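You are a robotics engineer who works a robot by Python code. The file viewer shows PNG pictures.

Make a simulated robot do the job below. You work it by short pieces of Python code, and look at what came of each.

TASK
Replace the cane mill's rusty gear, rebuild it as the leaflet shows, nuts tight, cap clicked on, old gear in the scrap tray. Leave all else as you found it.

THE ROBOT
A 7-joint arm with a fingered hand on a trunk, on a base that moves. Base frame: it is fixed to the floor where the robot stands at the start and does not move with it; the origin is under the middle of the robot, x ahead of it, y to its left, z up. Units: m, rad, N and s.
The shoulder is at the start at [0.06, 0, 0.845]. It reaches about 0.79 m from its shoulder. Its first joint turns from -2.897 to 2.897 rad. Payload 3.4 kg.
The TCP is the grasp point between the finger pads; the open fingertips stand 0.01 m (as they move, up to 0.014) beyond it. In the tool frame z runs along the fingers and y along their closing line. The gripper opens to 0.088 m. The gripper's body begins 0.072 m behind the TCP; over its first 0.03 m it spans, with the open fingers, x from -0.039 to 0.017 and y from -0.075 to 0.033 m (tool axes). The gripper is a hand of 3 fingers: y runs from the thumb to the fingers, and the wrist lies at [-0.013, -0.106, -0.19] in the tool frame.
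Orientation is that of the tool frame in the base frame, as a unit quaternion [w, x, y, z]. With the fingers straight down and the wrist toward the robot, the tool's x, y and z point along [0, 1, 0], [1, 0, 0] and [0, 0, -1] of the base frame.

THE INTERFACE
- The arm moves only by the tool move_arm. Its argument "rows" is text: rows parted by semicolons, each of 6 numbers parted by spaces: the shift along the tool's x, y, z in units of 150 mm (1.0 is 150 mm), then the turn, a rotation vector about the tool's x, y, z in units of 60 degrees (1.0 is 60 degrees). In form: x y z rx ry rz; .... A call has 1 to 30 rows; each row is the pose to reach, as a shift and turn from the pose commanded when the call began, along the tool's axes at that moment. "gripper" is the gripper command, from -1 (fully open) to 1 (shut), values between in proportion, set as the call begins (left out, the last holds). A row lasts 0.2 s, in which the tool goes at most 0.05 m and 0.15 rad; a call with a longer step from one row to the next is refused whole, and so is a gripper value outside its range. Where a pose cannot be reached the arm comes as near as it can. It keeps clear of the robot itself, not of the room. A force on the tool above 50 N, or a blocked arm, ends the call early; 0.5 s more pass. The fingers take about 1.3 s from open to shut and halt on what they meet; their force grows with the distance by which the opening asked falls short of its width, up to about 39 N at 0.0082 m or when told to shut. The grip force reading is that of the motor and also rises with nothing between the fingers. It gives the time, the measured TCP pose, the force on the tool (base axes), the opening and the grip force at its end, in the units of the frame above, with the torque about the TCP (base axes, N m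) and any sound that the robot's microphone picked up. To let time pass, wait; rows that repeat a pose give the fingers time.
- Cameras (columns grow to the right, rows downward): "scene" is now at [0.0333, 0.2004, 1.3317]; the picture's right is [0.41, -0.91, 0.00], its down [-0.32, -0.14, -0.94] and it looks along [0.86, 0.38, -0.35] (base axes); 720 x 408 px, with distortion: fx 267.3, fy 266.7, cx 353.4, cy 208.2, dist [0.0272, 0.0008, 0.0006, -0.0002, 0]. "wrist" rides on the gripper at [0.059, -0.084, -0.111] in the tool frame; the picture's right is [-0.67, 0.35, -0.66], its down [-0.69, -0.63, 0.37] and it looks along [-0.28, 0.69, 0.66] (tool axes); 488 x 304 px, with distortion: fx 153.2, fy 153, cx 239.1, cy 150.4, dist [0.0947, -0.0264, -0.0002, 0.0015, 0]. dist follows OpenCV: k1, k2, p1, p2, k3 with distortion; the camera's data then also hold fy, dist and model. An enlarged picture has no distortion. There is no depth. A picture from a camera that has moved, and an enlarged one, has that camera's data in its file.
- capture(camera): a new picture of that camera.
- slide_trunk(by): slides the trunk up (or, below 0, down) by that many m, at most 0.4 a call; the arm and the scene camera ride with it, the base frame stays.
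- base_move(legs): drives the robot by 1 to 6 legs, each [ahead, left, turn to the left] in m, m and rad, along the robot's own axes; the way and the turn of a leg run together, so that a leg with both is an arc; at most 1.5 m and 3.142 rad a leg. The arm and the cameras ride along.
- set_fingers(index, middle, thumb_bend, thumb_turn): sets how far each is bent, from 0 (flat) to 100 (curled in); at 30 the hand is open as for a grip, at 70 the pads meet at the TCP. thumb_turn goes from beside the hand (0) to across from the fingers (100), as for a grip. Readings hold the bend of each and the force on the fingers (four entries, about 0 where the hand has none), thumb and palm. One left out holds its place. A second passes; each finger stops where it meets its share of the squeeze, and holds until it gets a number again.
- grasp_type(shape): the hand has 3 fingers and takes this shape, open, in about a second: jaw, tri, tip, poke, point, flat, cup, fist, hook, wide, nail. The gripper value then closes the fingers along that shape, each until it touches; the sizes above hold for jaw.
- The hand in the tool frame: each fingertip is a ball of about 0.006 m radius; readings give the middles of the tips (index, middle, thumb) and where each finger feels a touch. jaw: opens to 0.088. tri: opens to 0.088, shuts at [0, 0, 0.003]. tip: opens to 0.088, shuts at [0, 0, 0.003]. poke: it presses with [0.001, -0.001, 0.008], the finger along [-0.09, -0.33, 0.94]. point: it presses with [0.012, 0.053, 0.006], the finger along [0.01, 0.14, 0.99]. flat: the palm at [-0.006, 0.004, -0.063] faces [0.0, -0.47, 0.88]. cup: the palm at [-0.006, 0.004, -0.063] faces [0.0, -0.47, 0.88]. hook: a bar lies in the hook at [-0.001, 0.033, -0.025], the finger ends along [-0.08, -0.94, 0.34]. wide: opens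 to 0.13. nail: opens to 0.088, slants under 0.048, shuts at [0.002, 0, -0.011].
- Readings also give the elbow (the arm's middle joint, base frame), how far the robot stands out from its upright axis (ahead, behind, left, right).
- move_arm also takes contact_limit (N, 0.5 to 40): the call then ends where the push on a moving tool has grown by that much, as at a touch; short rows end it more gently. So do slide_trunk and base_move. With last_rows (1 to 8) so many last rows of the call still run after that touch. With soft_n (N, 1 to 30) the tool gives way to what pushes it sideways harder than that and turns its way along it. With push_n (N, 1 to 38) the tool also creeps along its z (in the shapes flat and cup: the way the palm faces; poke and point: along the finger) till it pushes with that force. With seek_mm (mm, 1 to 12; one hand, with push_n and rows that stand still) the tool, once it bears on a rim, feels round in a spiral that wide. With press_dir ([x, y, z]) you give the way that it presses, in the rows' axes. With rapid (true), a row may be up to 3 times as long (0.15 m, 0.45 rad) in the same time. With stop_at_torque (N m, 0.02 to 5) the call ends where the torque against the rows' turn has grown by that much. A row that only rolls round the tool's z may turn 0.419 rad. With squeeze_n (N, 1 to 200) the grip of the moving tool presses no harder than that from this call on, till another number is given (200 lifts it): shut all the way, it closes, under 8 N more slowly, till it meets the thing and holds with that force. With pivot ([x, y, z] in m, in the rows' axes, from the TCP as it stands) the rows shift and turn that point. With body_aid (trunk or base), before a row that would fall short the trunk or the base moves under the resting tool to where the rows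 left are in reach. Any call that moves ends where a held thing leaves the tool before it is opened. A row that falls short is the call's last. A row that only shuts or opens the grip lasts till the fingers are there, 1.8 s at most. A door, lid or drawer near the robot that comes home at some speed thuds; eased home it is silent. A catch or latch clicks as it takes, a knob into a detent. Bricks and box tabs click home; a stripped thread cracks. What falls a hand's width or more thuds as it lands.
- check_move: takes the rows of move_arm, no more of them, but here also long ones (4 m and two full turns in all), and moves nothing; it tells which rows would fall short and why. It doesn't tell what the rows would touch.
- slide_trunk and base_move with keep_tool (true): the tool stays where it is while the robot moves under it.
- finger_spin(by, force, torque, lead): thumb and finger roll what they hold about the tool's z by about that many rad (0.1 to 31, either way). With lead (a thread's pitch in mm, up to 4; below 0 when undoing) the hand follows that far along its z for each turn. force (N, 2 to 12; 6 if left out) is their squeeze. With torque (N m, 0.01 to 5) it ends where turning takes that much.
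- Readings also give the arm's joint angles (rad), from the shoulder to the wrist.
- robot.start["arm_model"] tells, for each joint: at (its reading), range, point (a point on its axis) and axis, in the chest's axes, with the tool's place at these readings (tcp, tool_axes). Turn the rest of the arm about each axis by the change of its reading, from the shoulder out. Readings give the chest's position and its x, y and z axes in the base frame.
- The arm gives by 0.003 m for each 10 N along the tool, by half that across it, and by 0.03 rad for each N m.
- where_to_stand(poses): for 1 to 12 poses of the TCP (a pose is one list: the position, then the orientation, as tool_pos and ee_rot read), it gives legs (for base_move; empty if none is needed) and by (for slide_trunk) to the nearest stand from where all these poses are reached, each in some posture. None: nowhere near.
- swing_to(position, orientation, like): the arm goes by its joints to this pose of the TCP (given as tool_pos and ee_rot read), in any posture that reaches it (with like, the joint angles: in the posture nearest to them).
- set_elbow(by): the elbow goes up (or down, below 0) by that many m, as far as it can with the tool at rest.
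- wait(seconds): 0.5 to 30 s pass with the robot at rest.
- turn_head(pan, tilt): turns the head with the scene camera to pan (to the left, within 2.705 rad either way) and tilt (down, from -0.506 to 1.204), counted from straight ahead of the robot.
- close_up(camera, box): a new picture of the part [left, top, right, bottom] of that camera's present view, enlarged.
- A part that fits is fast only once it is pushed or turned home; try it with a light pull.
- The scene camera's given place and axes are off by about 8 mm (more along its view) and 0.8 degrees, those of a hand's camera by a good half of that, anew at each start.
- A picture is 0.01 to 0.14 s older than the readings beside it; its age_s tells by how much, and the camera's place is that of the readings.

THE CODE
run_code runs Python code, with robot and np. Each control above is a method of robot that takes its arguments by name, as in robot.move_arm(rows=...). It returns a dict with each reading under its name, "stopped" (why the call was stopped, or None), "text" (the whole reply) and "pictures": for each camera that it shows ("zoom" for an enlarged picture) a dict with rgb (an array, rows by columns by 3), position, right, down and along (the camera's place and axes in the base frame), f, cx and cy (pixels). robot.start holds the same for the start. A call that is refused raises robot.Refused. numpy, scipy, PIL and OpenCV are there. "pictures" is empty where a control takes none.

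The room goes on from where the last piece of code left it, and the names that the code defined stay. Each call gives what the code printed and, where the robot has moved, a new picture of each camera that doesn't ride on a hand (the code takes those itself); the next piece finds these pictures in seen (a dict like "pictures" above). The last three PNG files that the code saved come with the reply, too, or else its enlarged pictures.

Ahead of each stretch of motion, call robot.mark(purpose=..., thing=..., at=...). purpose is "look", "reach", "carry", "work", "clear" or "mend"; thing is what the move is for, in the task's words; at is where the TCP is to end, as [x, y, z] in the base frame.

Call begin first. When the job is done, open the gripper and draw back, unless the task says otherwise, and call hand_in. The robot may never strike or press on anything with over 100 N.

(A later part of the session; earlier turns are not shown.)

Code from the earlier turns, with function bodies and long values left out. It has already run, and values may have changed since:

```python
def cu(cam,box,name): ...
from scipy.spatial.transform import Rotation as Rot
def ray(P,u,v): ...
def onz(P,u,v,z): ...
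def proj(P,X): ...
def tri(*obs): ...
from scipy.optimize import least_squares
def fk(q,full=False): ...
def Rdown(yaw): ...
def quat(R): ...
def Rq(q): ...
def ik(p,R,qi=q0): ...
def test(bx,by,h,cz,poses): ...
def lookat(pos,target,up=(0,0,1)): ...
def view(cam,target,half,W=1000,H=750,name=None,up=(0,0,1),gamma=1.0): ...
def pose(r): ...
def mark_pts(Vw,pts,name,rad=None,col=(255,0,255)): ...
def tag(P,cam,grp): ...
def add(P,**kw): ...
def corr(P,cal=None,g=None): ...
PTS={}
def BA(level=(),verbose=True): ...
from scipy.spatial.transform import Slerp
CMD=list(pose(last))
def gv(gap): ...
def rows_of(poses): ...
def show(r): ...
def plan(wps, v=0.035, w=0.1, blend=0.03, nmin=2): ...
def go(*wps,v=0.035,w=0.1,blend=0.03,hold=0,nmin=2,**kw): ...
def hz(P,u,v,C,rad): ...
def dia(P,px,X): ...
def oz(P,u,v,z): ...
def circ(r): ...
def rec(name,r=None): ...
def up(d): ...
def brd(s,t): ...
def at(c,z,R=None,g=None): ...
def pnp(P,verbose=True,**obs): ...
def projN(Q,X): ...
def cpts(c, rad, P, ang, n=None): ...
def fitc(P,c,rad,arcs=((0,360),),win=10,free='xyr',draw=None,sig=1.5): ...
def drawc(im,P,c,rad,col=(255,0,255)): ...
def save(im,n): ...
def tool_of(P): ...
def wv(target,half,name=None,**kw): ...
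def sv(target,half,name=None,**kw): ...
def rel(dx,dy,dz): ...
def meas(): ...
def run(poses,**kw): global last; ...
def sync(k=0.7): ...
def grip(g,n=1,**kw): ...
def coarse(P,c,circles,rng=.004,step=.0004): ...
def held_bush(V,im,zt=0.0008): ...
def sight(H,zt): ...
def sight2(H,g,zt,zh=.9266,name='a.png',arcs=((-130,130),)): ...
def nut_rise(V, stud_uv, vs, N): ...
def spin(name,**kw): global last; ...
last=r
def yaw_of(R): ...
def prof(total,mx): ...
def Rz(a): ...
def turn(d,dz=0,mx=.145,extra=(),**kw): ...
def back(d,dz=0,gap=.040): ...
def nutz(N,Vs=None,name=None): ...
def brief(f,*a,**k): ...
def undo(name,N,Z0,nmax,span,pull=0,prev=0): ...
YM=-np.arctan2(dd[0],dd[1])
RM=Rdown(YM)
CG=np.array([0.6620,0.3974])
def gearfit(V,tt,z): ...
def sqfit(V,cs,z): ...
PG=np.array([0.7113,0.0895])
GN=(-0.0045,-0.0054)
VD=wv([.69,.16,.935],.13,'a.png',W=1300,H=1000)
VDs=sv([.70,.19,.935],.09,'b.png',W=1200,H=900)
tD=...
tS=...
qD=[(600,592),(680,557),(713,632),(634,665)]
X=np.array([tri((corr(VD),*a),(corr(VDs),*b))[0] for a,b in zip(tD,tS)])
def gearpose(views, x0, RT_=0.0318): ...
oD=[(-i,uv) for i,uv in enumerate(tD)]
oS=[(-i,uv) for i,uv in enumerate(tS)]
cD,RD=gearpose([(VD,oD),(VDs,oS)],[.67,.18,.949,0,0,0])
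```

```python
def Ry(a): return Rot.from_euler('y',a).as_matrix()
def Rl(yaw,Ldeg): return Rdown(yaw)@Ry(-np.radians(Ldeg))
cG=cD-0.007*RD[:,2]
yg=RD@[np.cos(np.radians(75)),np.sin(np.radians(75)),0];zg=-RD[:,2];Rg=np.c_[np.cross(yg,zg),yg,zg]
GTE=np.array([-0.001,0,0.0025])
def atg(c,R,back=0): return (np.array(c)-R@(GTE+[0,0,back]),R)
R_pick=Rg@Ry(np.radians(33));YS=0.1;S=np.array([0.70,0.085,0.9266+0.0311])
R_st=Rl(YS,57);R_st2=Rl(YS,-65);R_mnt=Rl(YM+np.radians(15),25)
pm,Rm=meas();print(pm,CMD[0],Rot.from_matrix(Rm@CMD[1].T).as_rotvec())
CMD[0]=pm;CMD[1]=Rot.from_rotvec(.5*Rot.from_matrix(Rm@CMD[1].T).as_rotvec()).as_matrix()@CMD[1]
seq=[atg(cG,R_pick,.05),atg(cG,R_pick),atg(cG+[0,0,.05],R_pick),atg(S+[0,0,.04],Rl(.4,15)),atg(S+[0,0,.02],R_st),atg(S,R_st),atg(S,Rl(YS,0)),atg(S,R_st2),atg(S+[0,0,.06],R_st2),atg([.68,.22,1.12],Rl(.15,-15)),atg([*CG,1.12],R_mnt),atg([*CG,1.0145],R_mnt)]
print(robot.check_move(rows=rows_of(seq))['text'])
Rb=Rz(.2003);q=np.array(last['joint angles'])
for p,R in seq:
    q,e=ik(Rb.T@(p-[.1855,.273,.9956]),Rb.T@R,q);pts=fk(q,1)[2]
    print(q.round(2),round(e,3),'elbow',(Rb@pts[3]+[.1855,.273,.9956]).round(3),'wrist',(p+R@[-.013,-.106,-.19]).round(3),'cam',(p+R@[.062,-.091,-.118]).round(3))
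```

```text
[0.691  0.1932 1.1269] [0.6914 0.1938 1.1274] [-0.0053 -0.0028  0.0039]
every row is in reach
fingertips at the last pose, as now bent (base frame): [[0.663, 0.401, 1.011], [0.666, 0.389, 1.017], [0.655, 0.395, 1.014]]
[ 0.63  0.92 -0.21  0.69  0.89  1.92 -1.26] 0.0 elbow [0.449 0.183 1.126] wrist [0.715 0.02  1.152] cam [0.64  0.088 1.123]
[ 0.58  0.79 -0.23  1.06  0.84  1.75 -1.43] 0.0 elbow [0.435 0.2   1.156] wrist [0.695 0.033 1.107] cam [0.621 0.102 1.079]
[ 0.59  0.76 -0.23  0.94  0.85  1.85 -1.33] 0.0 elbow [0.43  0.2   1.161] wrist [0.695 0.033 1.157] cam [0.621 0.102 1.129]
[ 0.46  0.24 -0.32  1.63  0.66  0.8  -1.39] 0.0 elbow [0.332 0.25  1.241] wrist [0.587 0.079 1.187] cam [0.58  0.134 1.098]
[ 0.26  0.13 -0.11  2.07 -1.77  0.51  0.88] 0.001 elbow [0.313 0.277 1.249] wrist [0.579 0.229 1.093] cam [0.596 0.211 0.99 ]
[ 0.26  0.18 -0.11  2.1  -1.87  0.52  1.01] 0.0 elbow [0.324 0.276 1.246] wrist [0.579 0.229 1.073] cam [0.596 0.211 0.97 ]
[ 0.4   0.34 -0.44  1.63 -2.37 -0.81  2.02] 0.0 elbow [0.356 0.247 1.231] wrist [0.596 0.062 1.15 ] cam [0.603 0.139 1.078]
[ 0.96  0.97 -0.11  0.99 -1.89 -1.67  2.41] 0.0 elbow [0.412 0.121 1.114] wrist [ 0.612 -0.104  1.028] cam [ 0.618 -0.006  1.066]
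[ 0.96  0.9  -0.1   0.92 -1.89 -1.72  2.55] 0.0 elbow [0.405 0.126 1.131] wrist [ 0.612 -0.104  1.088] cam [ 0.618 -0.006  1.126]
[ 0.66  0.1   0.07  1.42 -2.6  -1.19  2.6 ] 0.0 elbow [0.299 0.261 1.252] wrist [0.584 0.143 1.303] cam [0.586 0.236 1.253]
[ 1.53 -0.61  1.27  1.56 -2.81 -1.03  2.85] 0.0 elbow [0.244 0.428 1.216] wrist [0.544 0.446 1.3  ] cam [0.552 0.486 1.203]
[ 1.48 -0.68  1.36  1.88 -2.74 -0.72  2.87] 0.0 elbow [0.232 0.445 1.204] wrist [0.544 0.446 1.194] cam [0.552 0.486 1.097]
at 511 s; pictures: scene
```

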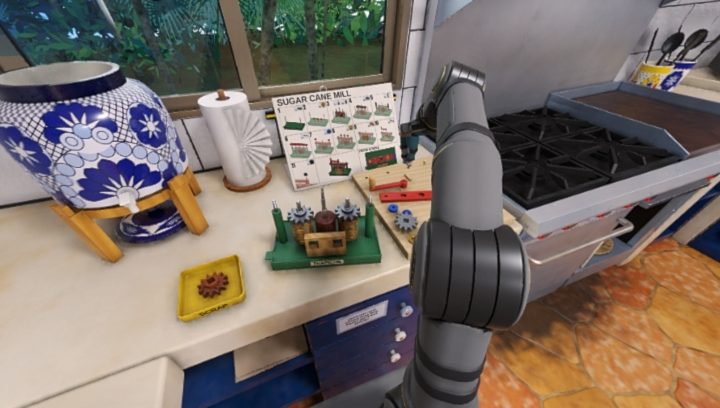

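```python
def simpath(seq,q,n=12):
    keep=[CMD[0].copy(),CMD[1].copy()];out=[]
    p0,R0=seq[0]
    for p1,R1 in seq[1:]:
        sl=Slerp([0,1],Rot.from_matrix([R0,R1]));mx=0;m6=9
        for t in np.arange(1,n+1)/n:
            qn,e=ik(Rb.T@(p0+t*(p1-p0)-[.1855,.273,.9956]),Rb.T@sl(t).as_matrix(),q);mx=max(mx,abs(qn-q).max());q=qn;m6=min(m6,abs(q[5]))
        print(q.round(2),'err',round(e,3),'max step',round(mx,2),'min q6',round(m6,2));p0,R0=p1,R1
    return q
seq=[(CMD[0],CMD[1]),atg(cG+[0,0,.045],R_pick),atg(cG,R_pick),atg(cG+[0,0,.05],R_pick),atg(S+[0,0,.04],R_st),atg(S,R_st),atg(S,Rl(YS,0)),atg(S,R_st2),atg(S+[0,0,.06],R_st2),atg([.68,.22,1.12],Rl(.15,-15)),atg([*CG,1.12],R_mnt),atg([*CG,1.0145],R_mnt)]
q=simpath(seq,np.array(last['joint angles']))
```

```text
[ 0.49  0.79 -0.44  0.96  0.98  1.89 -1.38] err 0.0 max step 0.13 min q6 1.15
[ 0.47  0.82 -0.44  1.06  0.97  1.81 -1.48] err 0.0 max step 0.01 min q6 1.81
[ 0.49  0.79 -0.44  0.94  0.98  1.9  -1.37] err 0.0 max step 0.01 min q6 1.81
[-0.57  0.17 -0.99  2.05 -1.58  0.4   0.76] err 0.0 max step 0.59 min q6 0.32
[-0.52  0.29 -0.96  2.1  -1.85  0.35  1.13] err 0.0 max step 0.03 min q6 0.35
[ 0.73  0.32 -0.04  1.63  0.6   0.75 -1.02] err 0.0 max step 0.36 min q6 0.22
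[ 1.08  0.98  0.12  0.99  1.08  1.59 -0.69] err 0.0 max step 0.09 min q6 0.84
[ 1.08  0.9   0.13  0.92  1.09  1.65 -0.56] err 0.0 max step 0.01 min q6 1.6
[ 0.73  0.1   0.15  1.42  0.53  1.19 -0.54] err 0.0 max step 0.09 min q6 1.19
[ 0.4  -0.02  0.68  1.56 -0.58  1.09  0.29] err 0.0 max step 0.12 min q6 0.97
[ 0.4  -0.    0.69  1.88 -0.75  0.83  0.55] err 0.0 max step 0.03 min q6 0.83
at 511 s; pictures: none, as the robot has not moved
```

```python
robot.mark(purpose='mend',thing='new gear: pick it up after the fall',at=list(cG))
r=go(atg(cG+[0,0,.085],R_pick),atg(cG+[0,0,.035],R_pick),v=0.03,gripper=gv(0.077))
print(r['fingertips'],r['joint angles'])
V=wv(cG+[0,0,.01],.075,'a.png',W=1200,H=900)
Vs=sv(cG+[0,0,.02],.08,'b.png')
```

```text
t=514.6 p=[0.6732 0.1763 0.9812] d=[ 0.7 -2.5 -0.6]mm [ 3. -1. -3.]mrad F=[-0.2, 0.2, -0.1] T=[-0.01, 0.0, -0.02] gap=0.0753 gf=0.1 ff=[0.0, 0.0, 0.0, 0.0, 0.1, 0.0]
[[0.0053, 0.044, 0.0028], [-0.0092, 0.0443, 0.0027], [0.0, -0.0449, 0.0017]] [0.492, 0.799, -0.435, 0.965, 0.977, 1.88, -1.398]
at 515 s; pictures: scene, a.png, b.png
```

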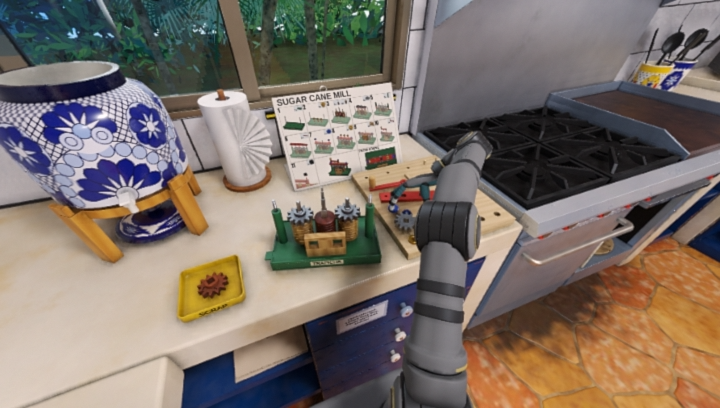

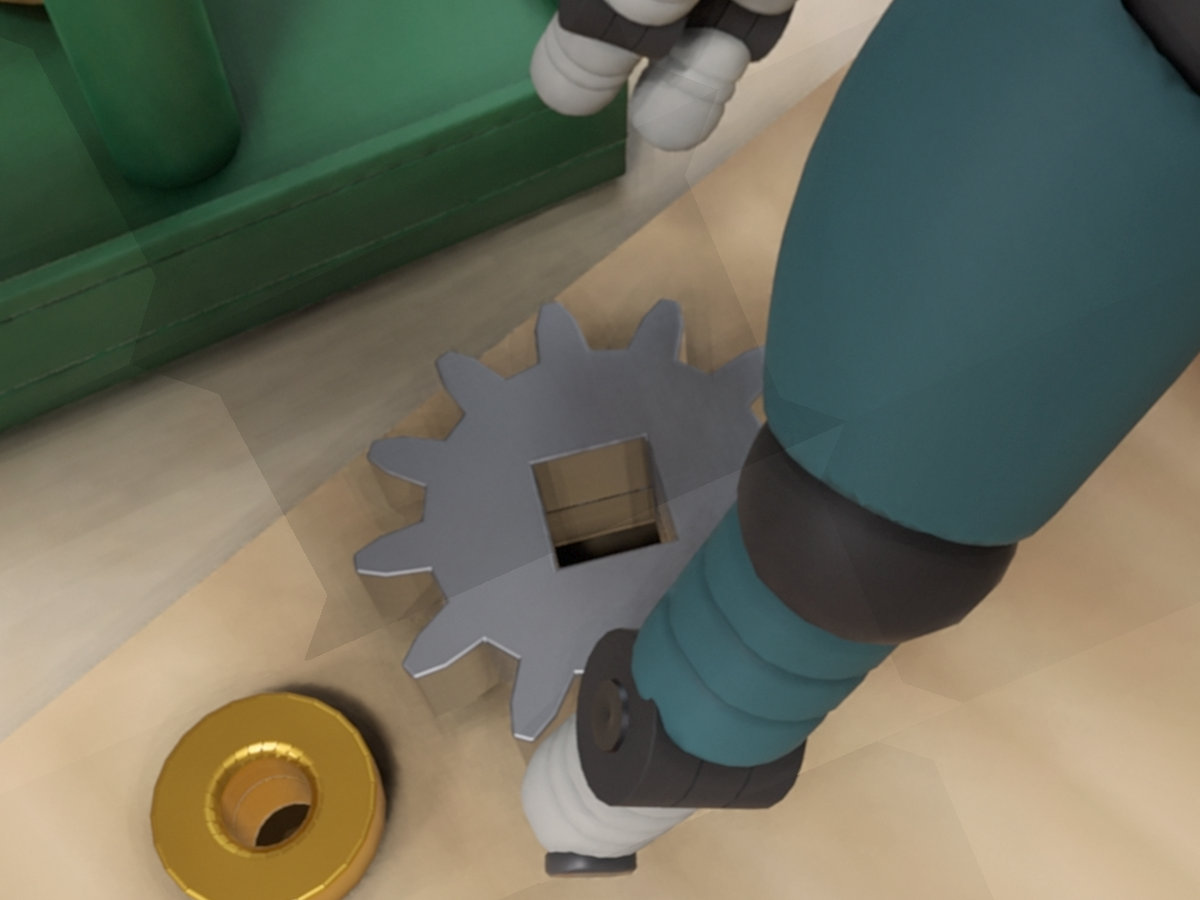

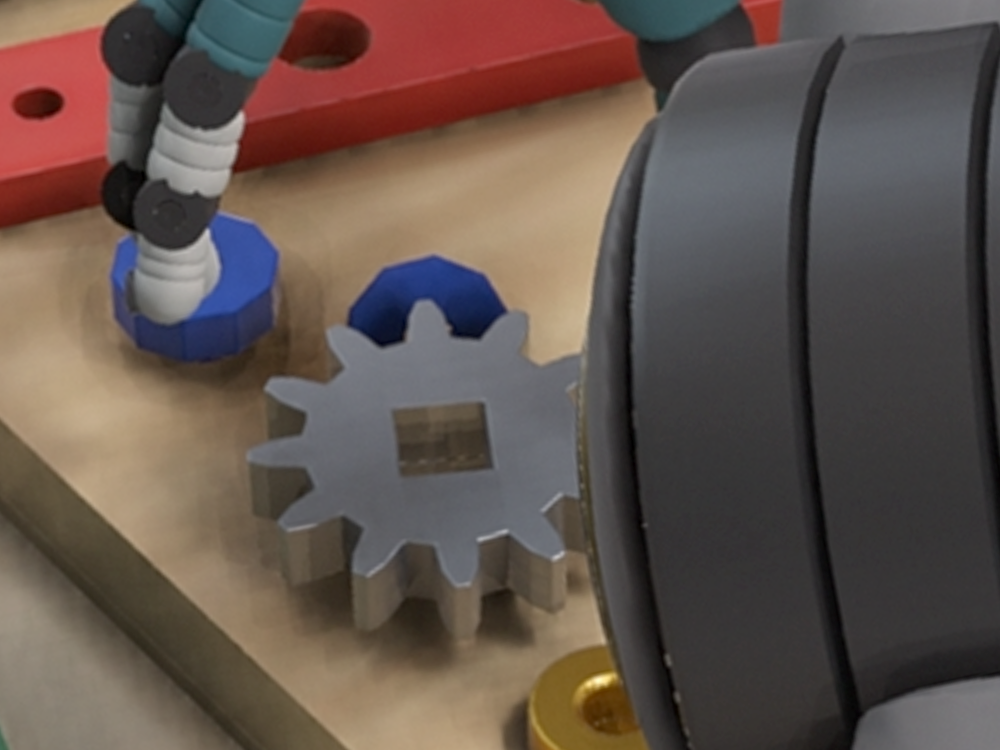

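```python
c2,R2=gearpose([(V,[(2,(669,300)),(3,(550,302)),(4,(444,355)),(5,(370,452)),(6,(357,565)),(7,(410,669)),(8,(524,738))])],np.r_[cD,Rot.from_matrix(RD).as_rotvec()])
print(tool_of(V)[0],meas()[0],oz(V,263,797,.9346))
sync(.75)
cG=(cD+c2)/2-0.007*RD[:,2];print(cG)
r=go(atg(cG,R_pick),v=0.008,contact_limit=3)
V=wv(cG,.065,'a.png',W=1200,H=900)
Vs=sv(cG+[0,0,.005],.06,'b.png')
```

```text
gear face centre [0.6717 0.1767 0.9507] normal [-0.0957  0.0434  0.9945] tooth0 yaw -19.05 r 0.0318 rms 0.51
[0.6732 0.1759 0.9806] [0.6732 0.1763 0.9812] [0.6185 0.1712 0.9346]
[0.6722 0.1777 0.9439]
t=516.8 p=[0.6722 0.1768 0.9468] d=[-0.3 -0.7  0.2]mm [ 1. -0. -1.]mrad F=[0.7, 0.4, -0.4] T=[-0.01, -0.03, 0.02] gap=0.0753 gf=0.0 ff=[0.0, 0.0, 0.0, 0.1, 0.0, 0.0]
at 517 s; pictures: scene, a.png, b.png
```

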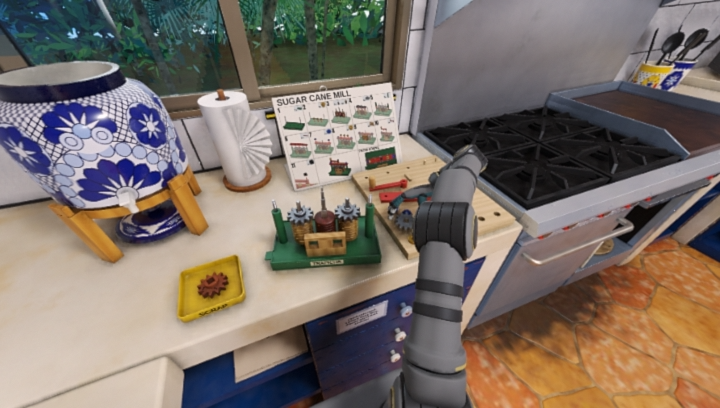

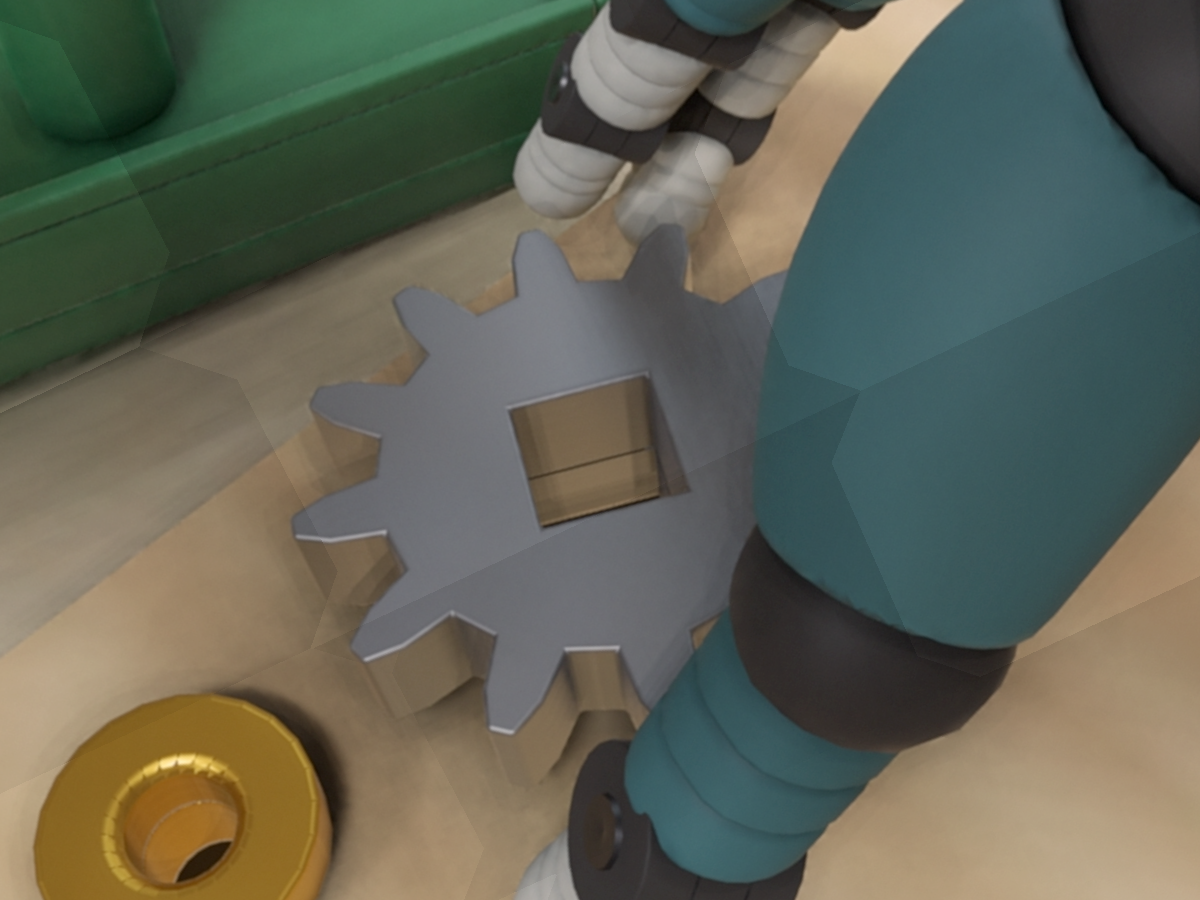

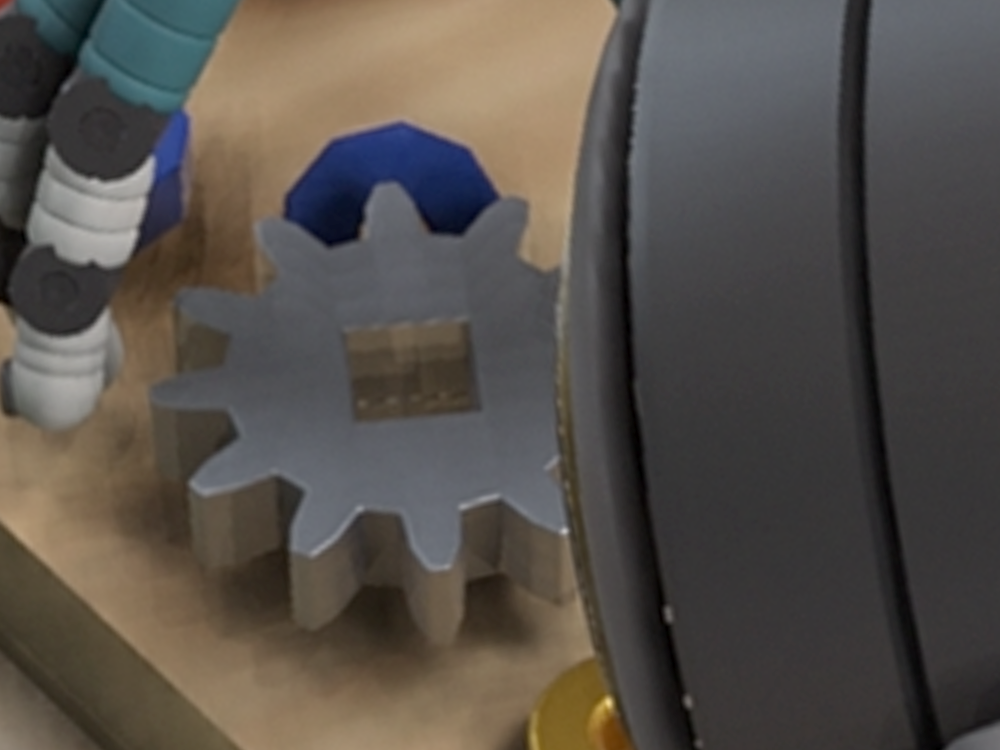

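```python
c3,R3=gearpose([(V,[(2,(671,225)),(3,(530,231)),(4,(403,292)),(5,(313,398)),(6,(294,529)),(7,(359,653)),(8,(501,731))])],np.r_[cD,Rot.from_matrix(RD).as_rotvec()])
p,R=tool_of(V);print('gear mid in tool',R.T@(c3-.007*R3[:,2]-p),'tips in gear frame',[R3.T@(p+R@np.array(t)-c3) for t in r['fingertips']])
r=grip(1,n=3,squeeze_n=14)
print(r['fingertips'])
V=wv(cG,.065,'a.png',W=1200,H=900)
Vs=sv(cG+[0,0,.005],.06,'b.png')
```

```text
gear face centre [0.6713 0.1764 0.9509] normal [-0.0832  0.0389  0.9958] tooth0 yaw -18.97 r 0.0318 rms 0.26
gear mid in tool [-0.0008 -0.0003  0.0024] tips in gear frame [array([ 0.0064,  0.0441, -0.0041]), array([ 0.0182,  0.0412, -0.012 ]), array([-0.0119, -0.043 , -0.0059])]
t=518.6 p=[0.6725 0.1765 0.9467] d=[ 0.  -1.   0.1]mm [ 1. -1. -2.]mrad F=[0.27, 0.03, 0.36] T=[0.01, -0.06, 0.0] gap=0.0481 gf=13.8 ff=[8.4, 6.3, 0.0, 0.1, 16.6, 0.0]
    touch [[0.0044, 0.0278, 0.0029], [-0.0081, 0.0312, 0.0039], [-0.0004, -0.0284, 0.0005]]
[[0.0052, 0.0293, 0.0026], [-0.0087, 0.0342, 0.0024], [0.0001, -0.0294, 0.0028]]
at 519 s; pictures: scene, a.png, b.png
```

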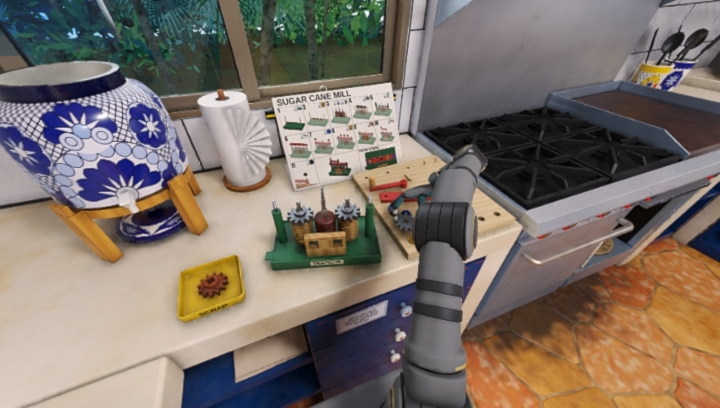

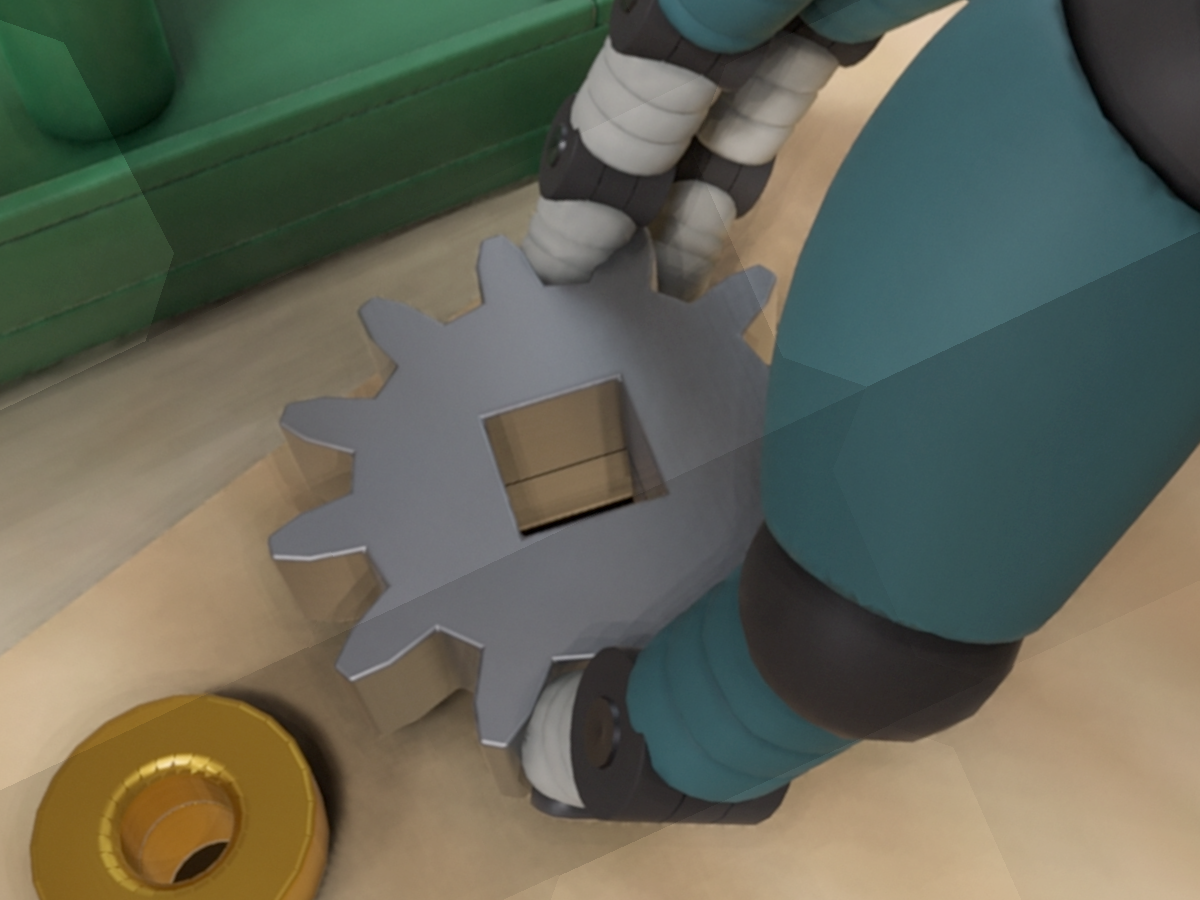

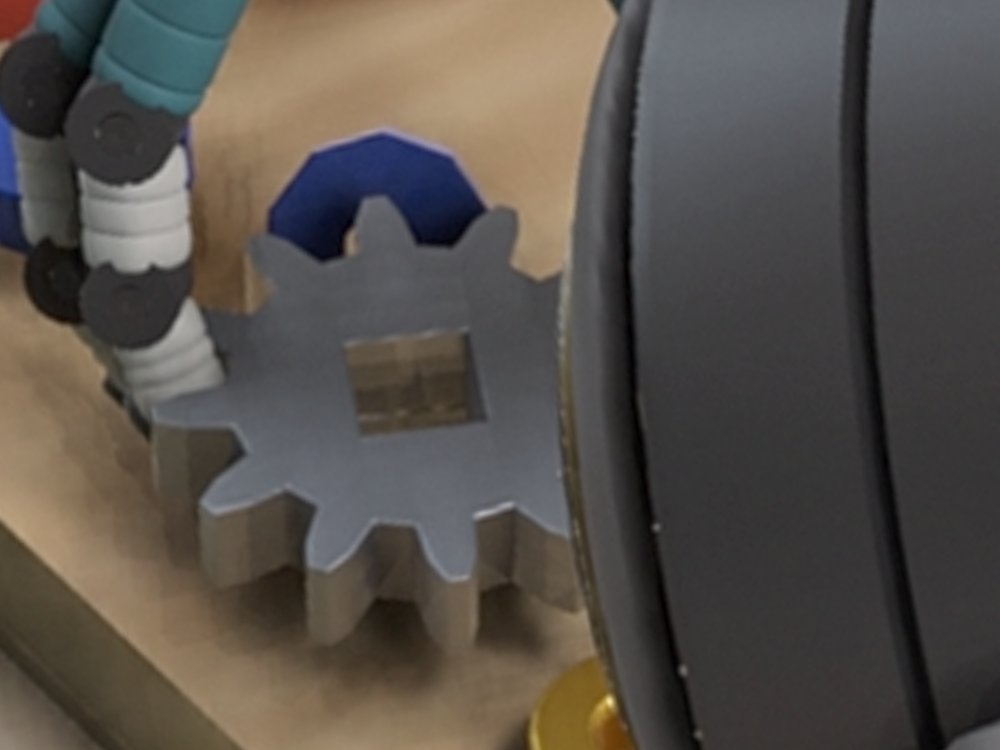

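```python
r=go(rel(-.002,.001,0.04),v=0.01)
cc=cG+[0,0,.04]
V=wv(cc,.065,'a.png',W=1200,H=900)
Vs=sv(cG+[0.01,0,.015],.07,'b.png')
```

```text
t=520.3 p=[0.6702 0.1781 0.9862] d=[-0.3 -0.4 -0.4]mm [-1. -2. -3.]mrad F=[0.3, -0.5, -1.9] T=[0.01, -0.03, -0.01] gap=0.0385 gf=13.8 ff=[12.7, 6.3, 0.0, 0.1, 19.0, 0.1]
    touch [[0.005, 0.0246, 0.0028], [-0.0082, 0.0257, 0.0054], [0.0003, -0.0249, 0.0036]]
at 520 s; pictures: scene, a.png, b.png
```

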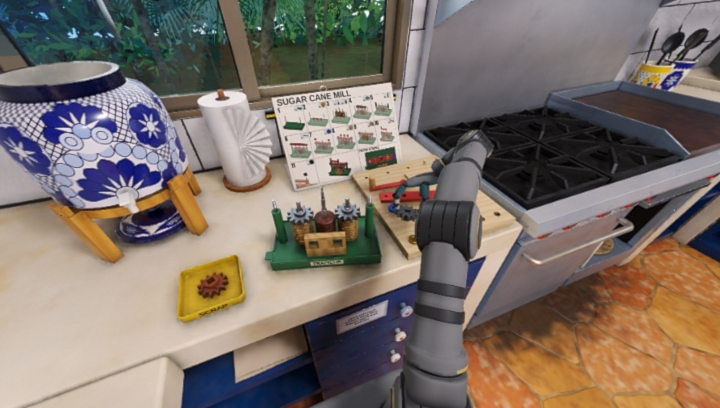

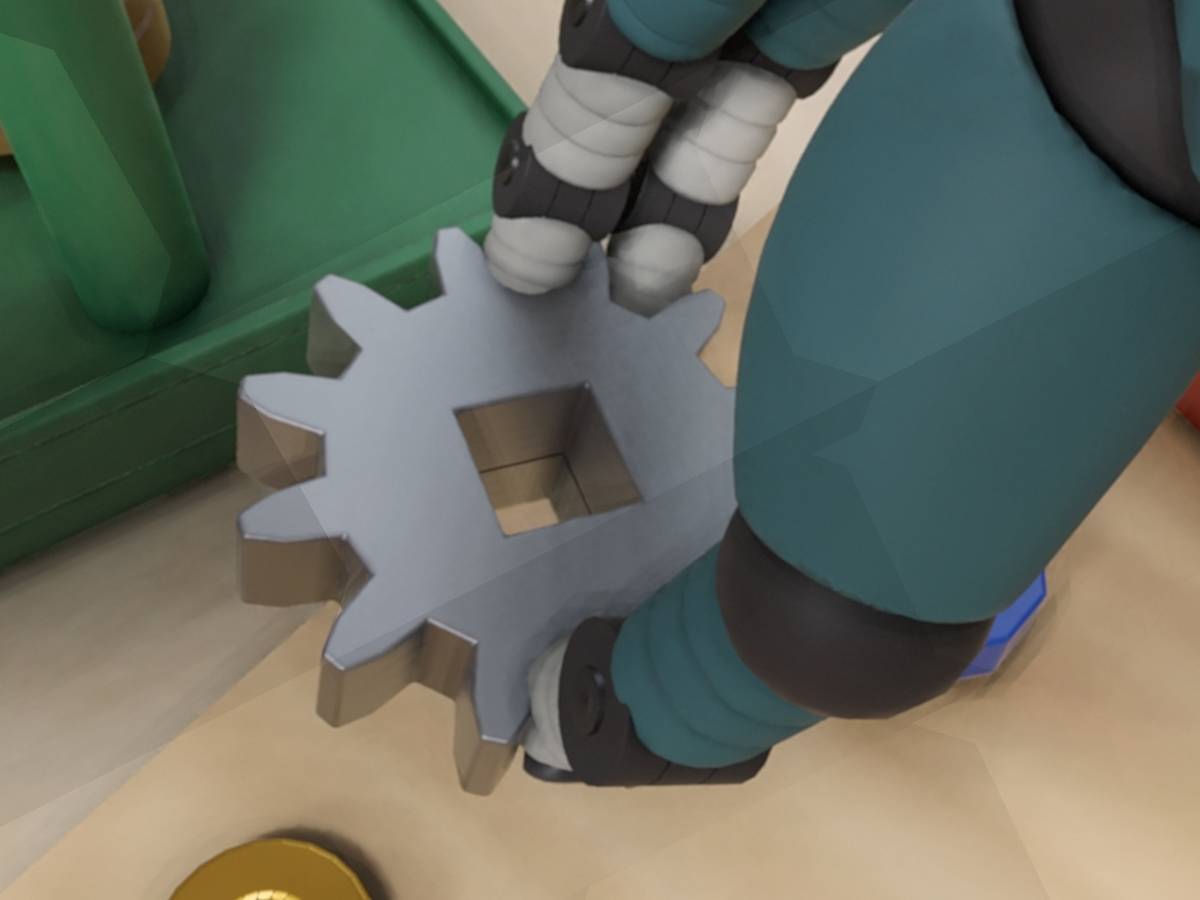

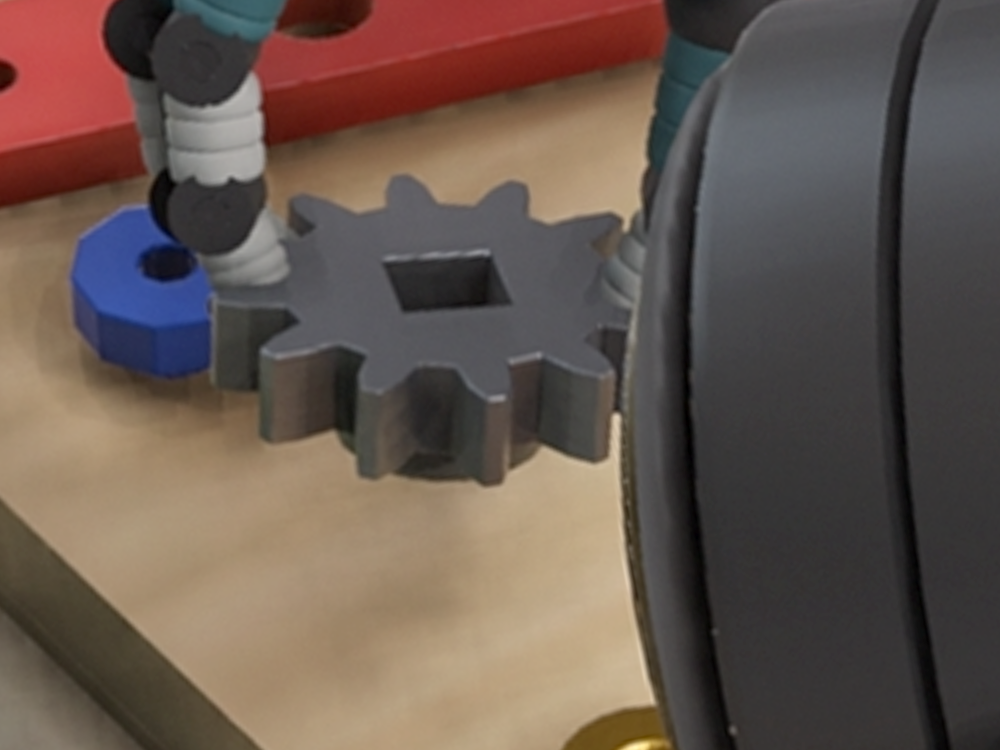

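```python
o1=[(1,(718,296)),(3,(450,229)),(4,(322,281)),(5,(243,385)),(6,(241,526)),(7,(333,662)),(8,(499,740))]
o2=[(0,(401,177)),(-1,(515,183)),(-2,(620,216)),(1,(298,197)),(3,(213,297)),(4,(266,353)),(5,(371,391)),(6,(498,398)),(7,(607,375))]
x0=np.r_[cc+[0,0,.007],Rot.from_matrix(Rot.from_rotvec(.3*yg).as_matrix()@RD).as_rotvec()]
c4,R4=gearpose([(V,o1)],x0);gearpose([(Vs,o2)],np.r_[c4,Rot.from_matrix(R4).as_rotvec()])
p,R=tool_of(V)
print('gear mid in tool',R.T@(c4-.007*R4[:,2]-p),'axes in tool\n',R.T@R4)
print('tips in gear frame',[R4.T@(p+R@np.array(t)-c4) for t in r['fingertips']],r['fingertips'])
print('touch in gear frame',[R4.T@(p+R@np.array(t)-c4) for t in r['touch']])
```

```text
gear face centre [0.6668 0.1785 0.9908] normal [ 0.1733 -0.1216  0.9773] tooth0 yaw -12.23 r 0.0318 rms 0.24
gear face centre [0.6634 0.1838 0.9936] normal [ 0.1693 -0.135   0.9763] tooth0 yaw -12.12 r 0.0318 rms 0.58
gear mid in tool [ 0.003  -0.0009  0.004 ] axes in tool
 [[-0.8982  0.3482  0.2685]
 [ 0.3637  0.9315  0.0084]
 [-0.2472  0.1051 -0.9632]]
tips in gear frame [array([ 0.0081,  0.0265, -0.0062]), array([ 0.0215,  0.0207, -0.0089]), array([-0.0045, -0.0236, -0.0067])] [[0.0052, 0.0267, 0.004], [-0.0096, 0.0262, 0.0027], [-0.001, -0.0245, 0.0023]]
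touch in gear frame [array([ 0.0078,  0.0243, -0.0051]), array([ 0.0194,  0.021 , -0.0112]), array([-0.0062, -0.0233, -0.0076])]
at 520 s; pictures: none, as the robot has not moved
```

```python
Gc=R.T@(c4-.007*R4[:,2]-p);GR=R.T@R4   # gear in the tool frame
YS=0.2;S=np.array([0.695,0.068,0.9266+0.0311])
zS=np.array([-np.sin(YS),np.cos(YS),0]);dn=np.array([0,0,-1.])
RS=np.c_[dn,np.cross(zS,dn),zS]@Rz(-np.radians(135))
R_st=RS@GR.T
def hold(c,Rt): return (np.array(c)-Rt@Gc,Rt)
pS=hold(S,R_st)[0]
for n,t,rad in[('index open',[.005,.04,.003],.006),('dist',[.005,.045,-.009],.0075),('knuckle',[.01,.025,-.062],.011),('cam',[.062,-.091,-.118],.016),('flange',[-.01,-.065,-.13],.04),('wrist',[-.013,-.106,-.19],.045)]:
    X=pS+R_st@t;print(n,X,'over board',round(X[2]-rad-.9266,3))
Rmid=Slerp([0,1],Rot.from_matrix([CMD[1],R_st]))(.3).as_matrix()
wps=[hold([.685,.12,1.012],Rmid),hold(S+[0,0,.05],R_st),hold(S+[0,0,.022],R_st)]
q=simpath([(CMD[0],CMD[1])]+wps+[hold(S,R_st)],np.array(last['joint angles']))
print(robot.check_move(rows=rows_of(plan(wps,v=.02,w=.09)))['text'])
```

```text
index open [0.7307 0.0771 0.9398] over board 0.007
dist [0.7341 0.0896 0.9408] over board 0.007
knuckle [0.7091 0.1378 0.9576] over board 0.02
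cam [0.5773 0.1794 0.9723] over board 0.03
flange [0.6308 0.1825 1.0283] over board 0.062
wrist [0.5898 0.232  1.0623] over board 0.091
[ 0.34  0.58 -0.58  1.08  0.7   1.54 -1.5 ] err 0.0 max step 0.03 min q6 1.54
[-0.88  0.56 -1.46  2.   -0.71  0.16 -0.36] err 0.0 max step 0.23 min q6 0.16
[-0.84  0.67 -1.43  2.04 -0.68  0.07 -0.29] err 0.0 max step 0.01 min q6 0.07
[-0.81  0.77 -1.4   2.06 -0.64  0.01 -0.25] err 0.0 max step 0.01 min q6 0.01
every row is in reach
fingertips at the last pose, as now bent (base frame): [[0.718, 0.074, 0.968], [0.725, 0.072, 0.981], [0.674, 0.065, 0.994]]
at 520 s; pictures: scene
```

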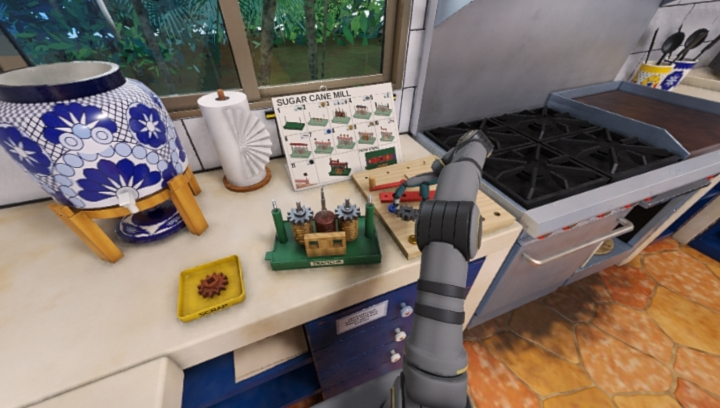

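```python
robot.mark(purpose='mend',thing='new gear: stand it on its rim to turn it over',at=list(pS))
r=go(*wps,v=.02,w=.09)
print(r['joint angles'],r['elbow'],r['fingertips'])
V=wv(S+[0,0,.015],.075,'a.png',W=1200,H=900)
Vs=sv([.64,.22,1.02],.16,'b.png',W=1200,H=900)
```

```text
t=526.3 p=[0.6965 0.0709 0.9844] d=[-0.3 -0.6  1.4]mm [-3.  3.  2.]mrad F=[-1.2, -0.7, -2.3] T=[0.01, 0.02, -0.03] gap=0.0364 gf=13.6 ff=[13.7, 6.5, 0.0, 0.0, 19.3, 0.0]
    touch [[0.0048, 0.0245, 0.0038], [-0.01, 0.0233, 0.0039], [-0.0005, -0.0236, 0.0022]]
[-0.836, 0.677, -1.435, 2.035, -0.572, 0.073, -0.405] [0.356, 0.412, 1.1946] [[0.006, 0.0262, 0.0036], [-0.0092, 0.0259, 0.0042], [-0.0012, -0.0254, 0.003]]
at 526 s; pictures: scene, a.png, b.png
```

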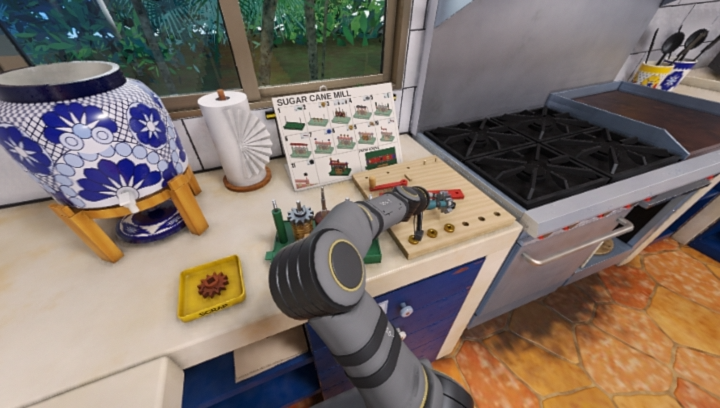

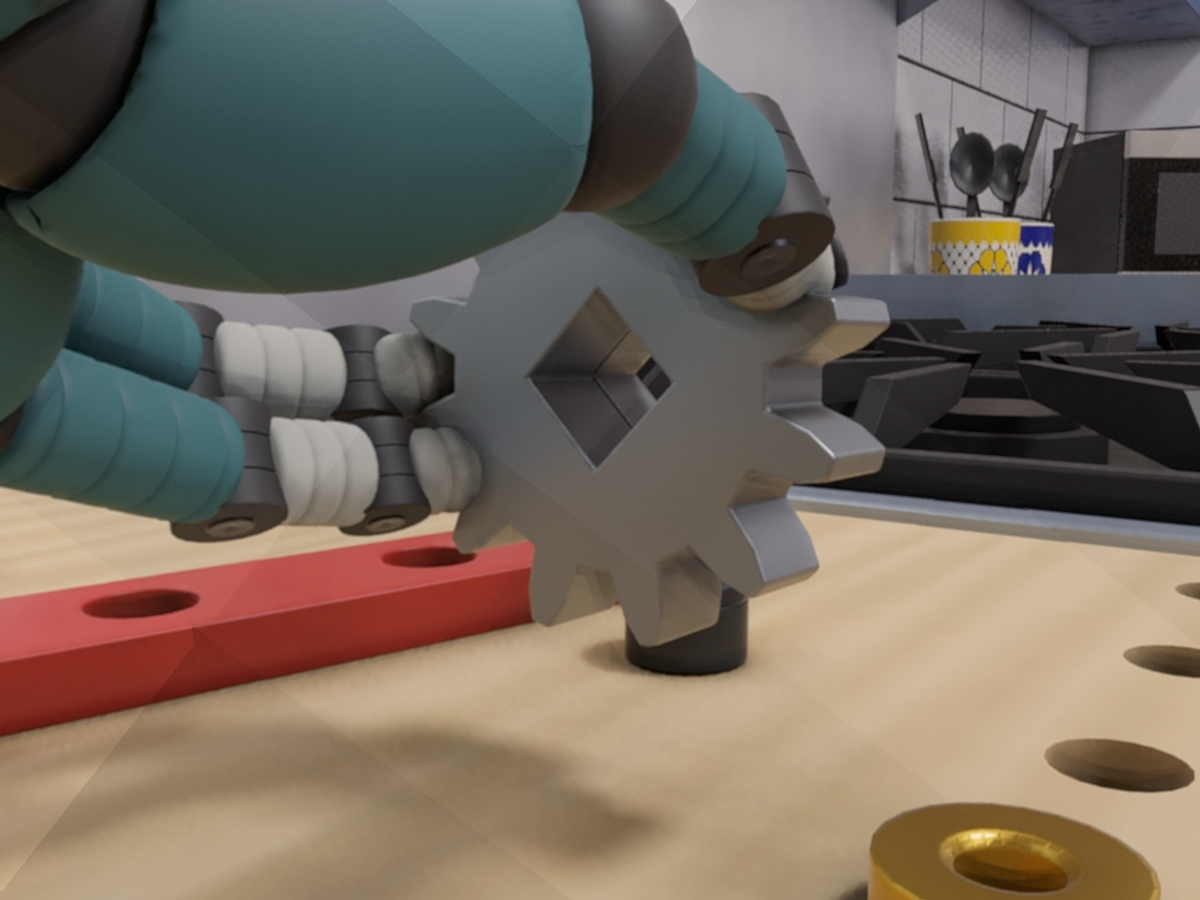

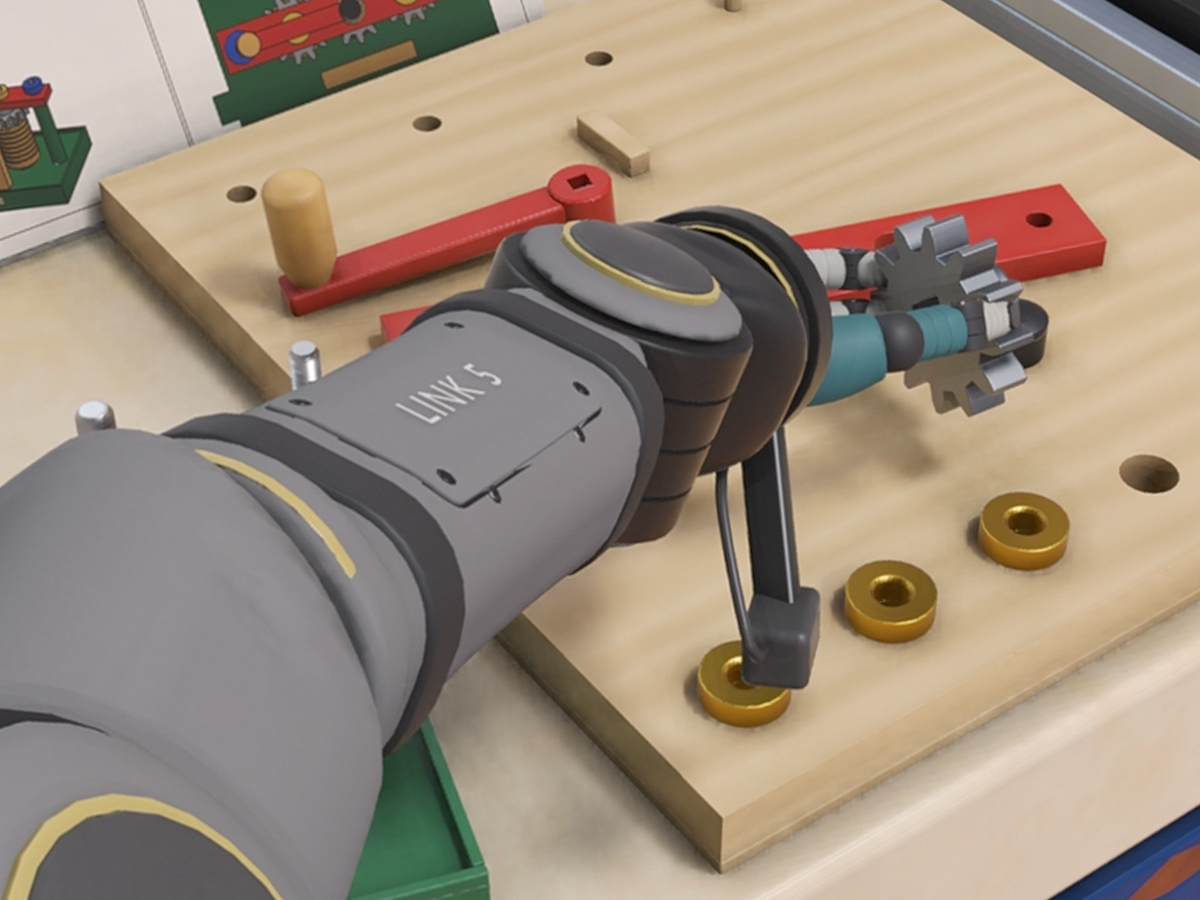

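```python
o1=[(1,(413,313)),(3,(460,546)),(4,(541,623)),(5,(645,645)),(6,(757,591)),(7,(829,468)),(8,(834,310))]
c5,R5=gearpose([(V,o1)],np.r_[S+[0,.007,.022],Rot.from_matrix(RS).as_rotvec()])
print('rot error deg',np.degrees(Rot.from_matrix(R5@RS.T).as_rotvec()))
p,R=tool_of(V);Gc=R.T@(c5-.007*R5[:,2]-p);GR=R.T@R5;print(Gc,'\n',GR)
print('tips in gear frame',[R5.T@(p+R@np.array(t)-c5) for t in r['fingertips']])
V2=wv([.70,.165,.95],.06,'a.png')
```

```text
gear face centre [0.6933 0.0736 0.9809] normal [-0.1668  0.9844  0.0555] tooth0 yaw 6.58 r 0.0318 rms 0.46
rot error deg [ 2.8888  1.8736 -1.8035]
[ 0.0033 -0.0008  0.005 ] 
 [[-0.9067  0.3694  0.2035]
 [ 0.3802  0.9248  0.0159]
 [-0.1823  0.0919 -0.9789]]
tips in gear frame [array([ 0.0081,  0.0258, -0.0047]), array([ 0.0217,  0.02  , -0.0084]), array([-0.0049, -0.0246, -0.0064])]
at 526 s; pictures: a.png
```

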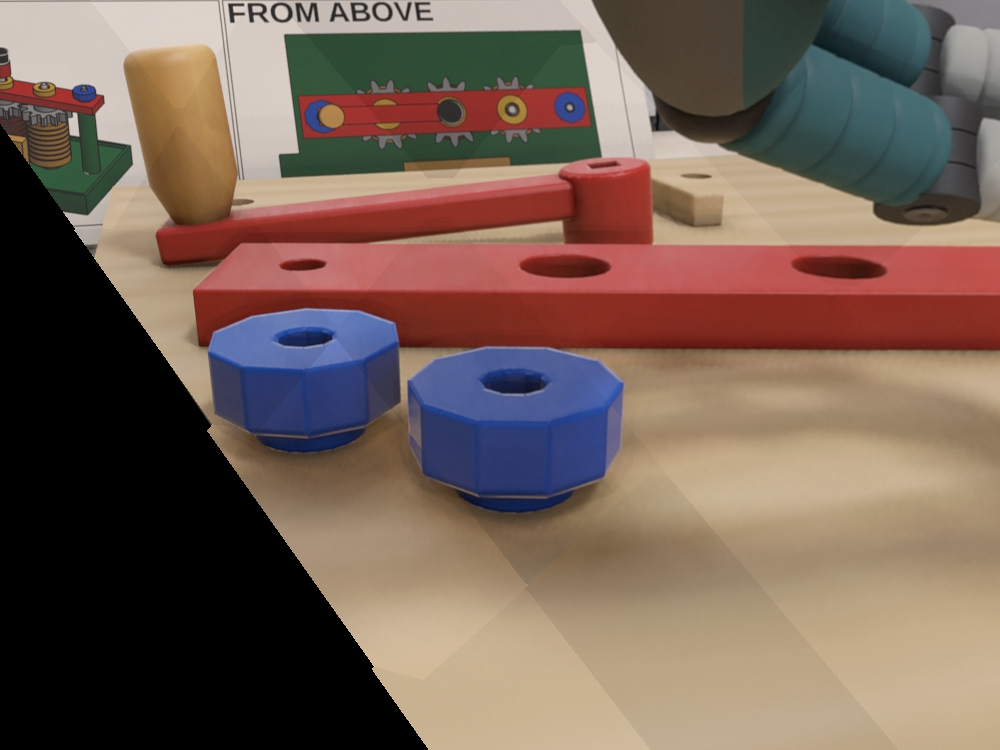

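```python
Rerr=Rot.from_matrix(R5@RS.T).as_rotvec();Rfix=Rot.from_rotvec(-Rerr*[1,1,0]).as_matrix()
cnow=CMD[0]+CMD[1]@Gc;R_st=Rfix@CMD[1]
r=go(hold(cnow-[0,0,.014],R_st),v=.006,w=.02)
r=go(up(-0.013),v=0.003,contact_limit=3.5)
V=wv(S,.06,'a.png',W=1200,H=900)
Vs=sv(S,.05,'b.png')
```

```text
t=527.5 p=[0.6958 0.0711 0.9705] d=[-0.9 -0.5  1.7]mm [-1. -0.  2.]mrad F=[0.8, 0.3, -2.0] T=[0.01, -0.01, 0.05] gap=0.0364 gf=14.4 ff=[13.7, 6.6, 0.0, 0.0, 19.5, 0.0]
    touch [[0.0049, 0.0244, 0.0039], [-0.01, 0.0238, 0.0032], [0.0, -0.0231, 0.0015]]
t=529.4 p=[0.6964 0.0706 0.9602] d=[-0.3 -1.1 -0.1]mm [0. 2. 2.]mrad F=[-0.2, 0.2, -0.4] T=[0.03, -0.02, 0.01] gap=0.0364 gf=14.2 ff=[13.7, 6.5, 0.1, 0.0, 19.2, 0.1]
   STOP stopped in row 6: the force on the tool changed by as much as was asked; the commanded pose now lies on the row's line, as far along as the tool got
    touch [[0.005, 0.024, 0.0037], [-0.0103, 0.0248, 0.0027], [-0.0012, -0.0235, 0.0022]]
at 529 s; pictures: scene, a.png, b.png
```

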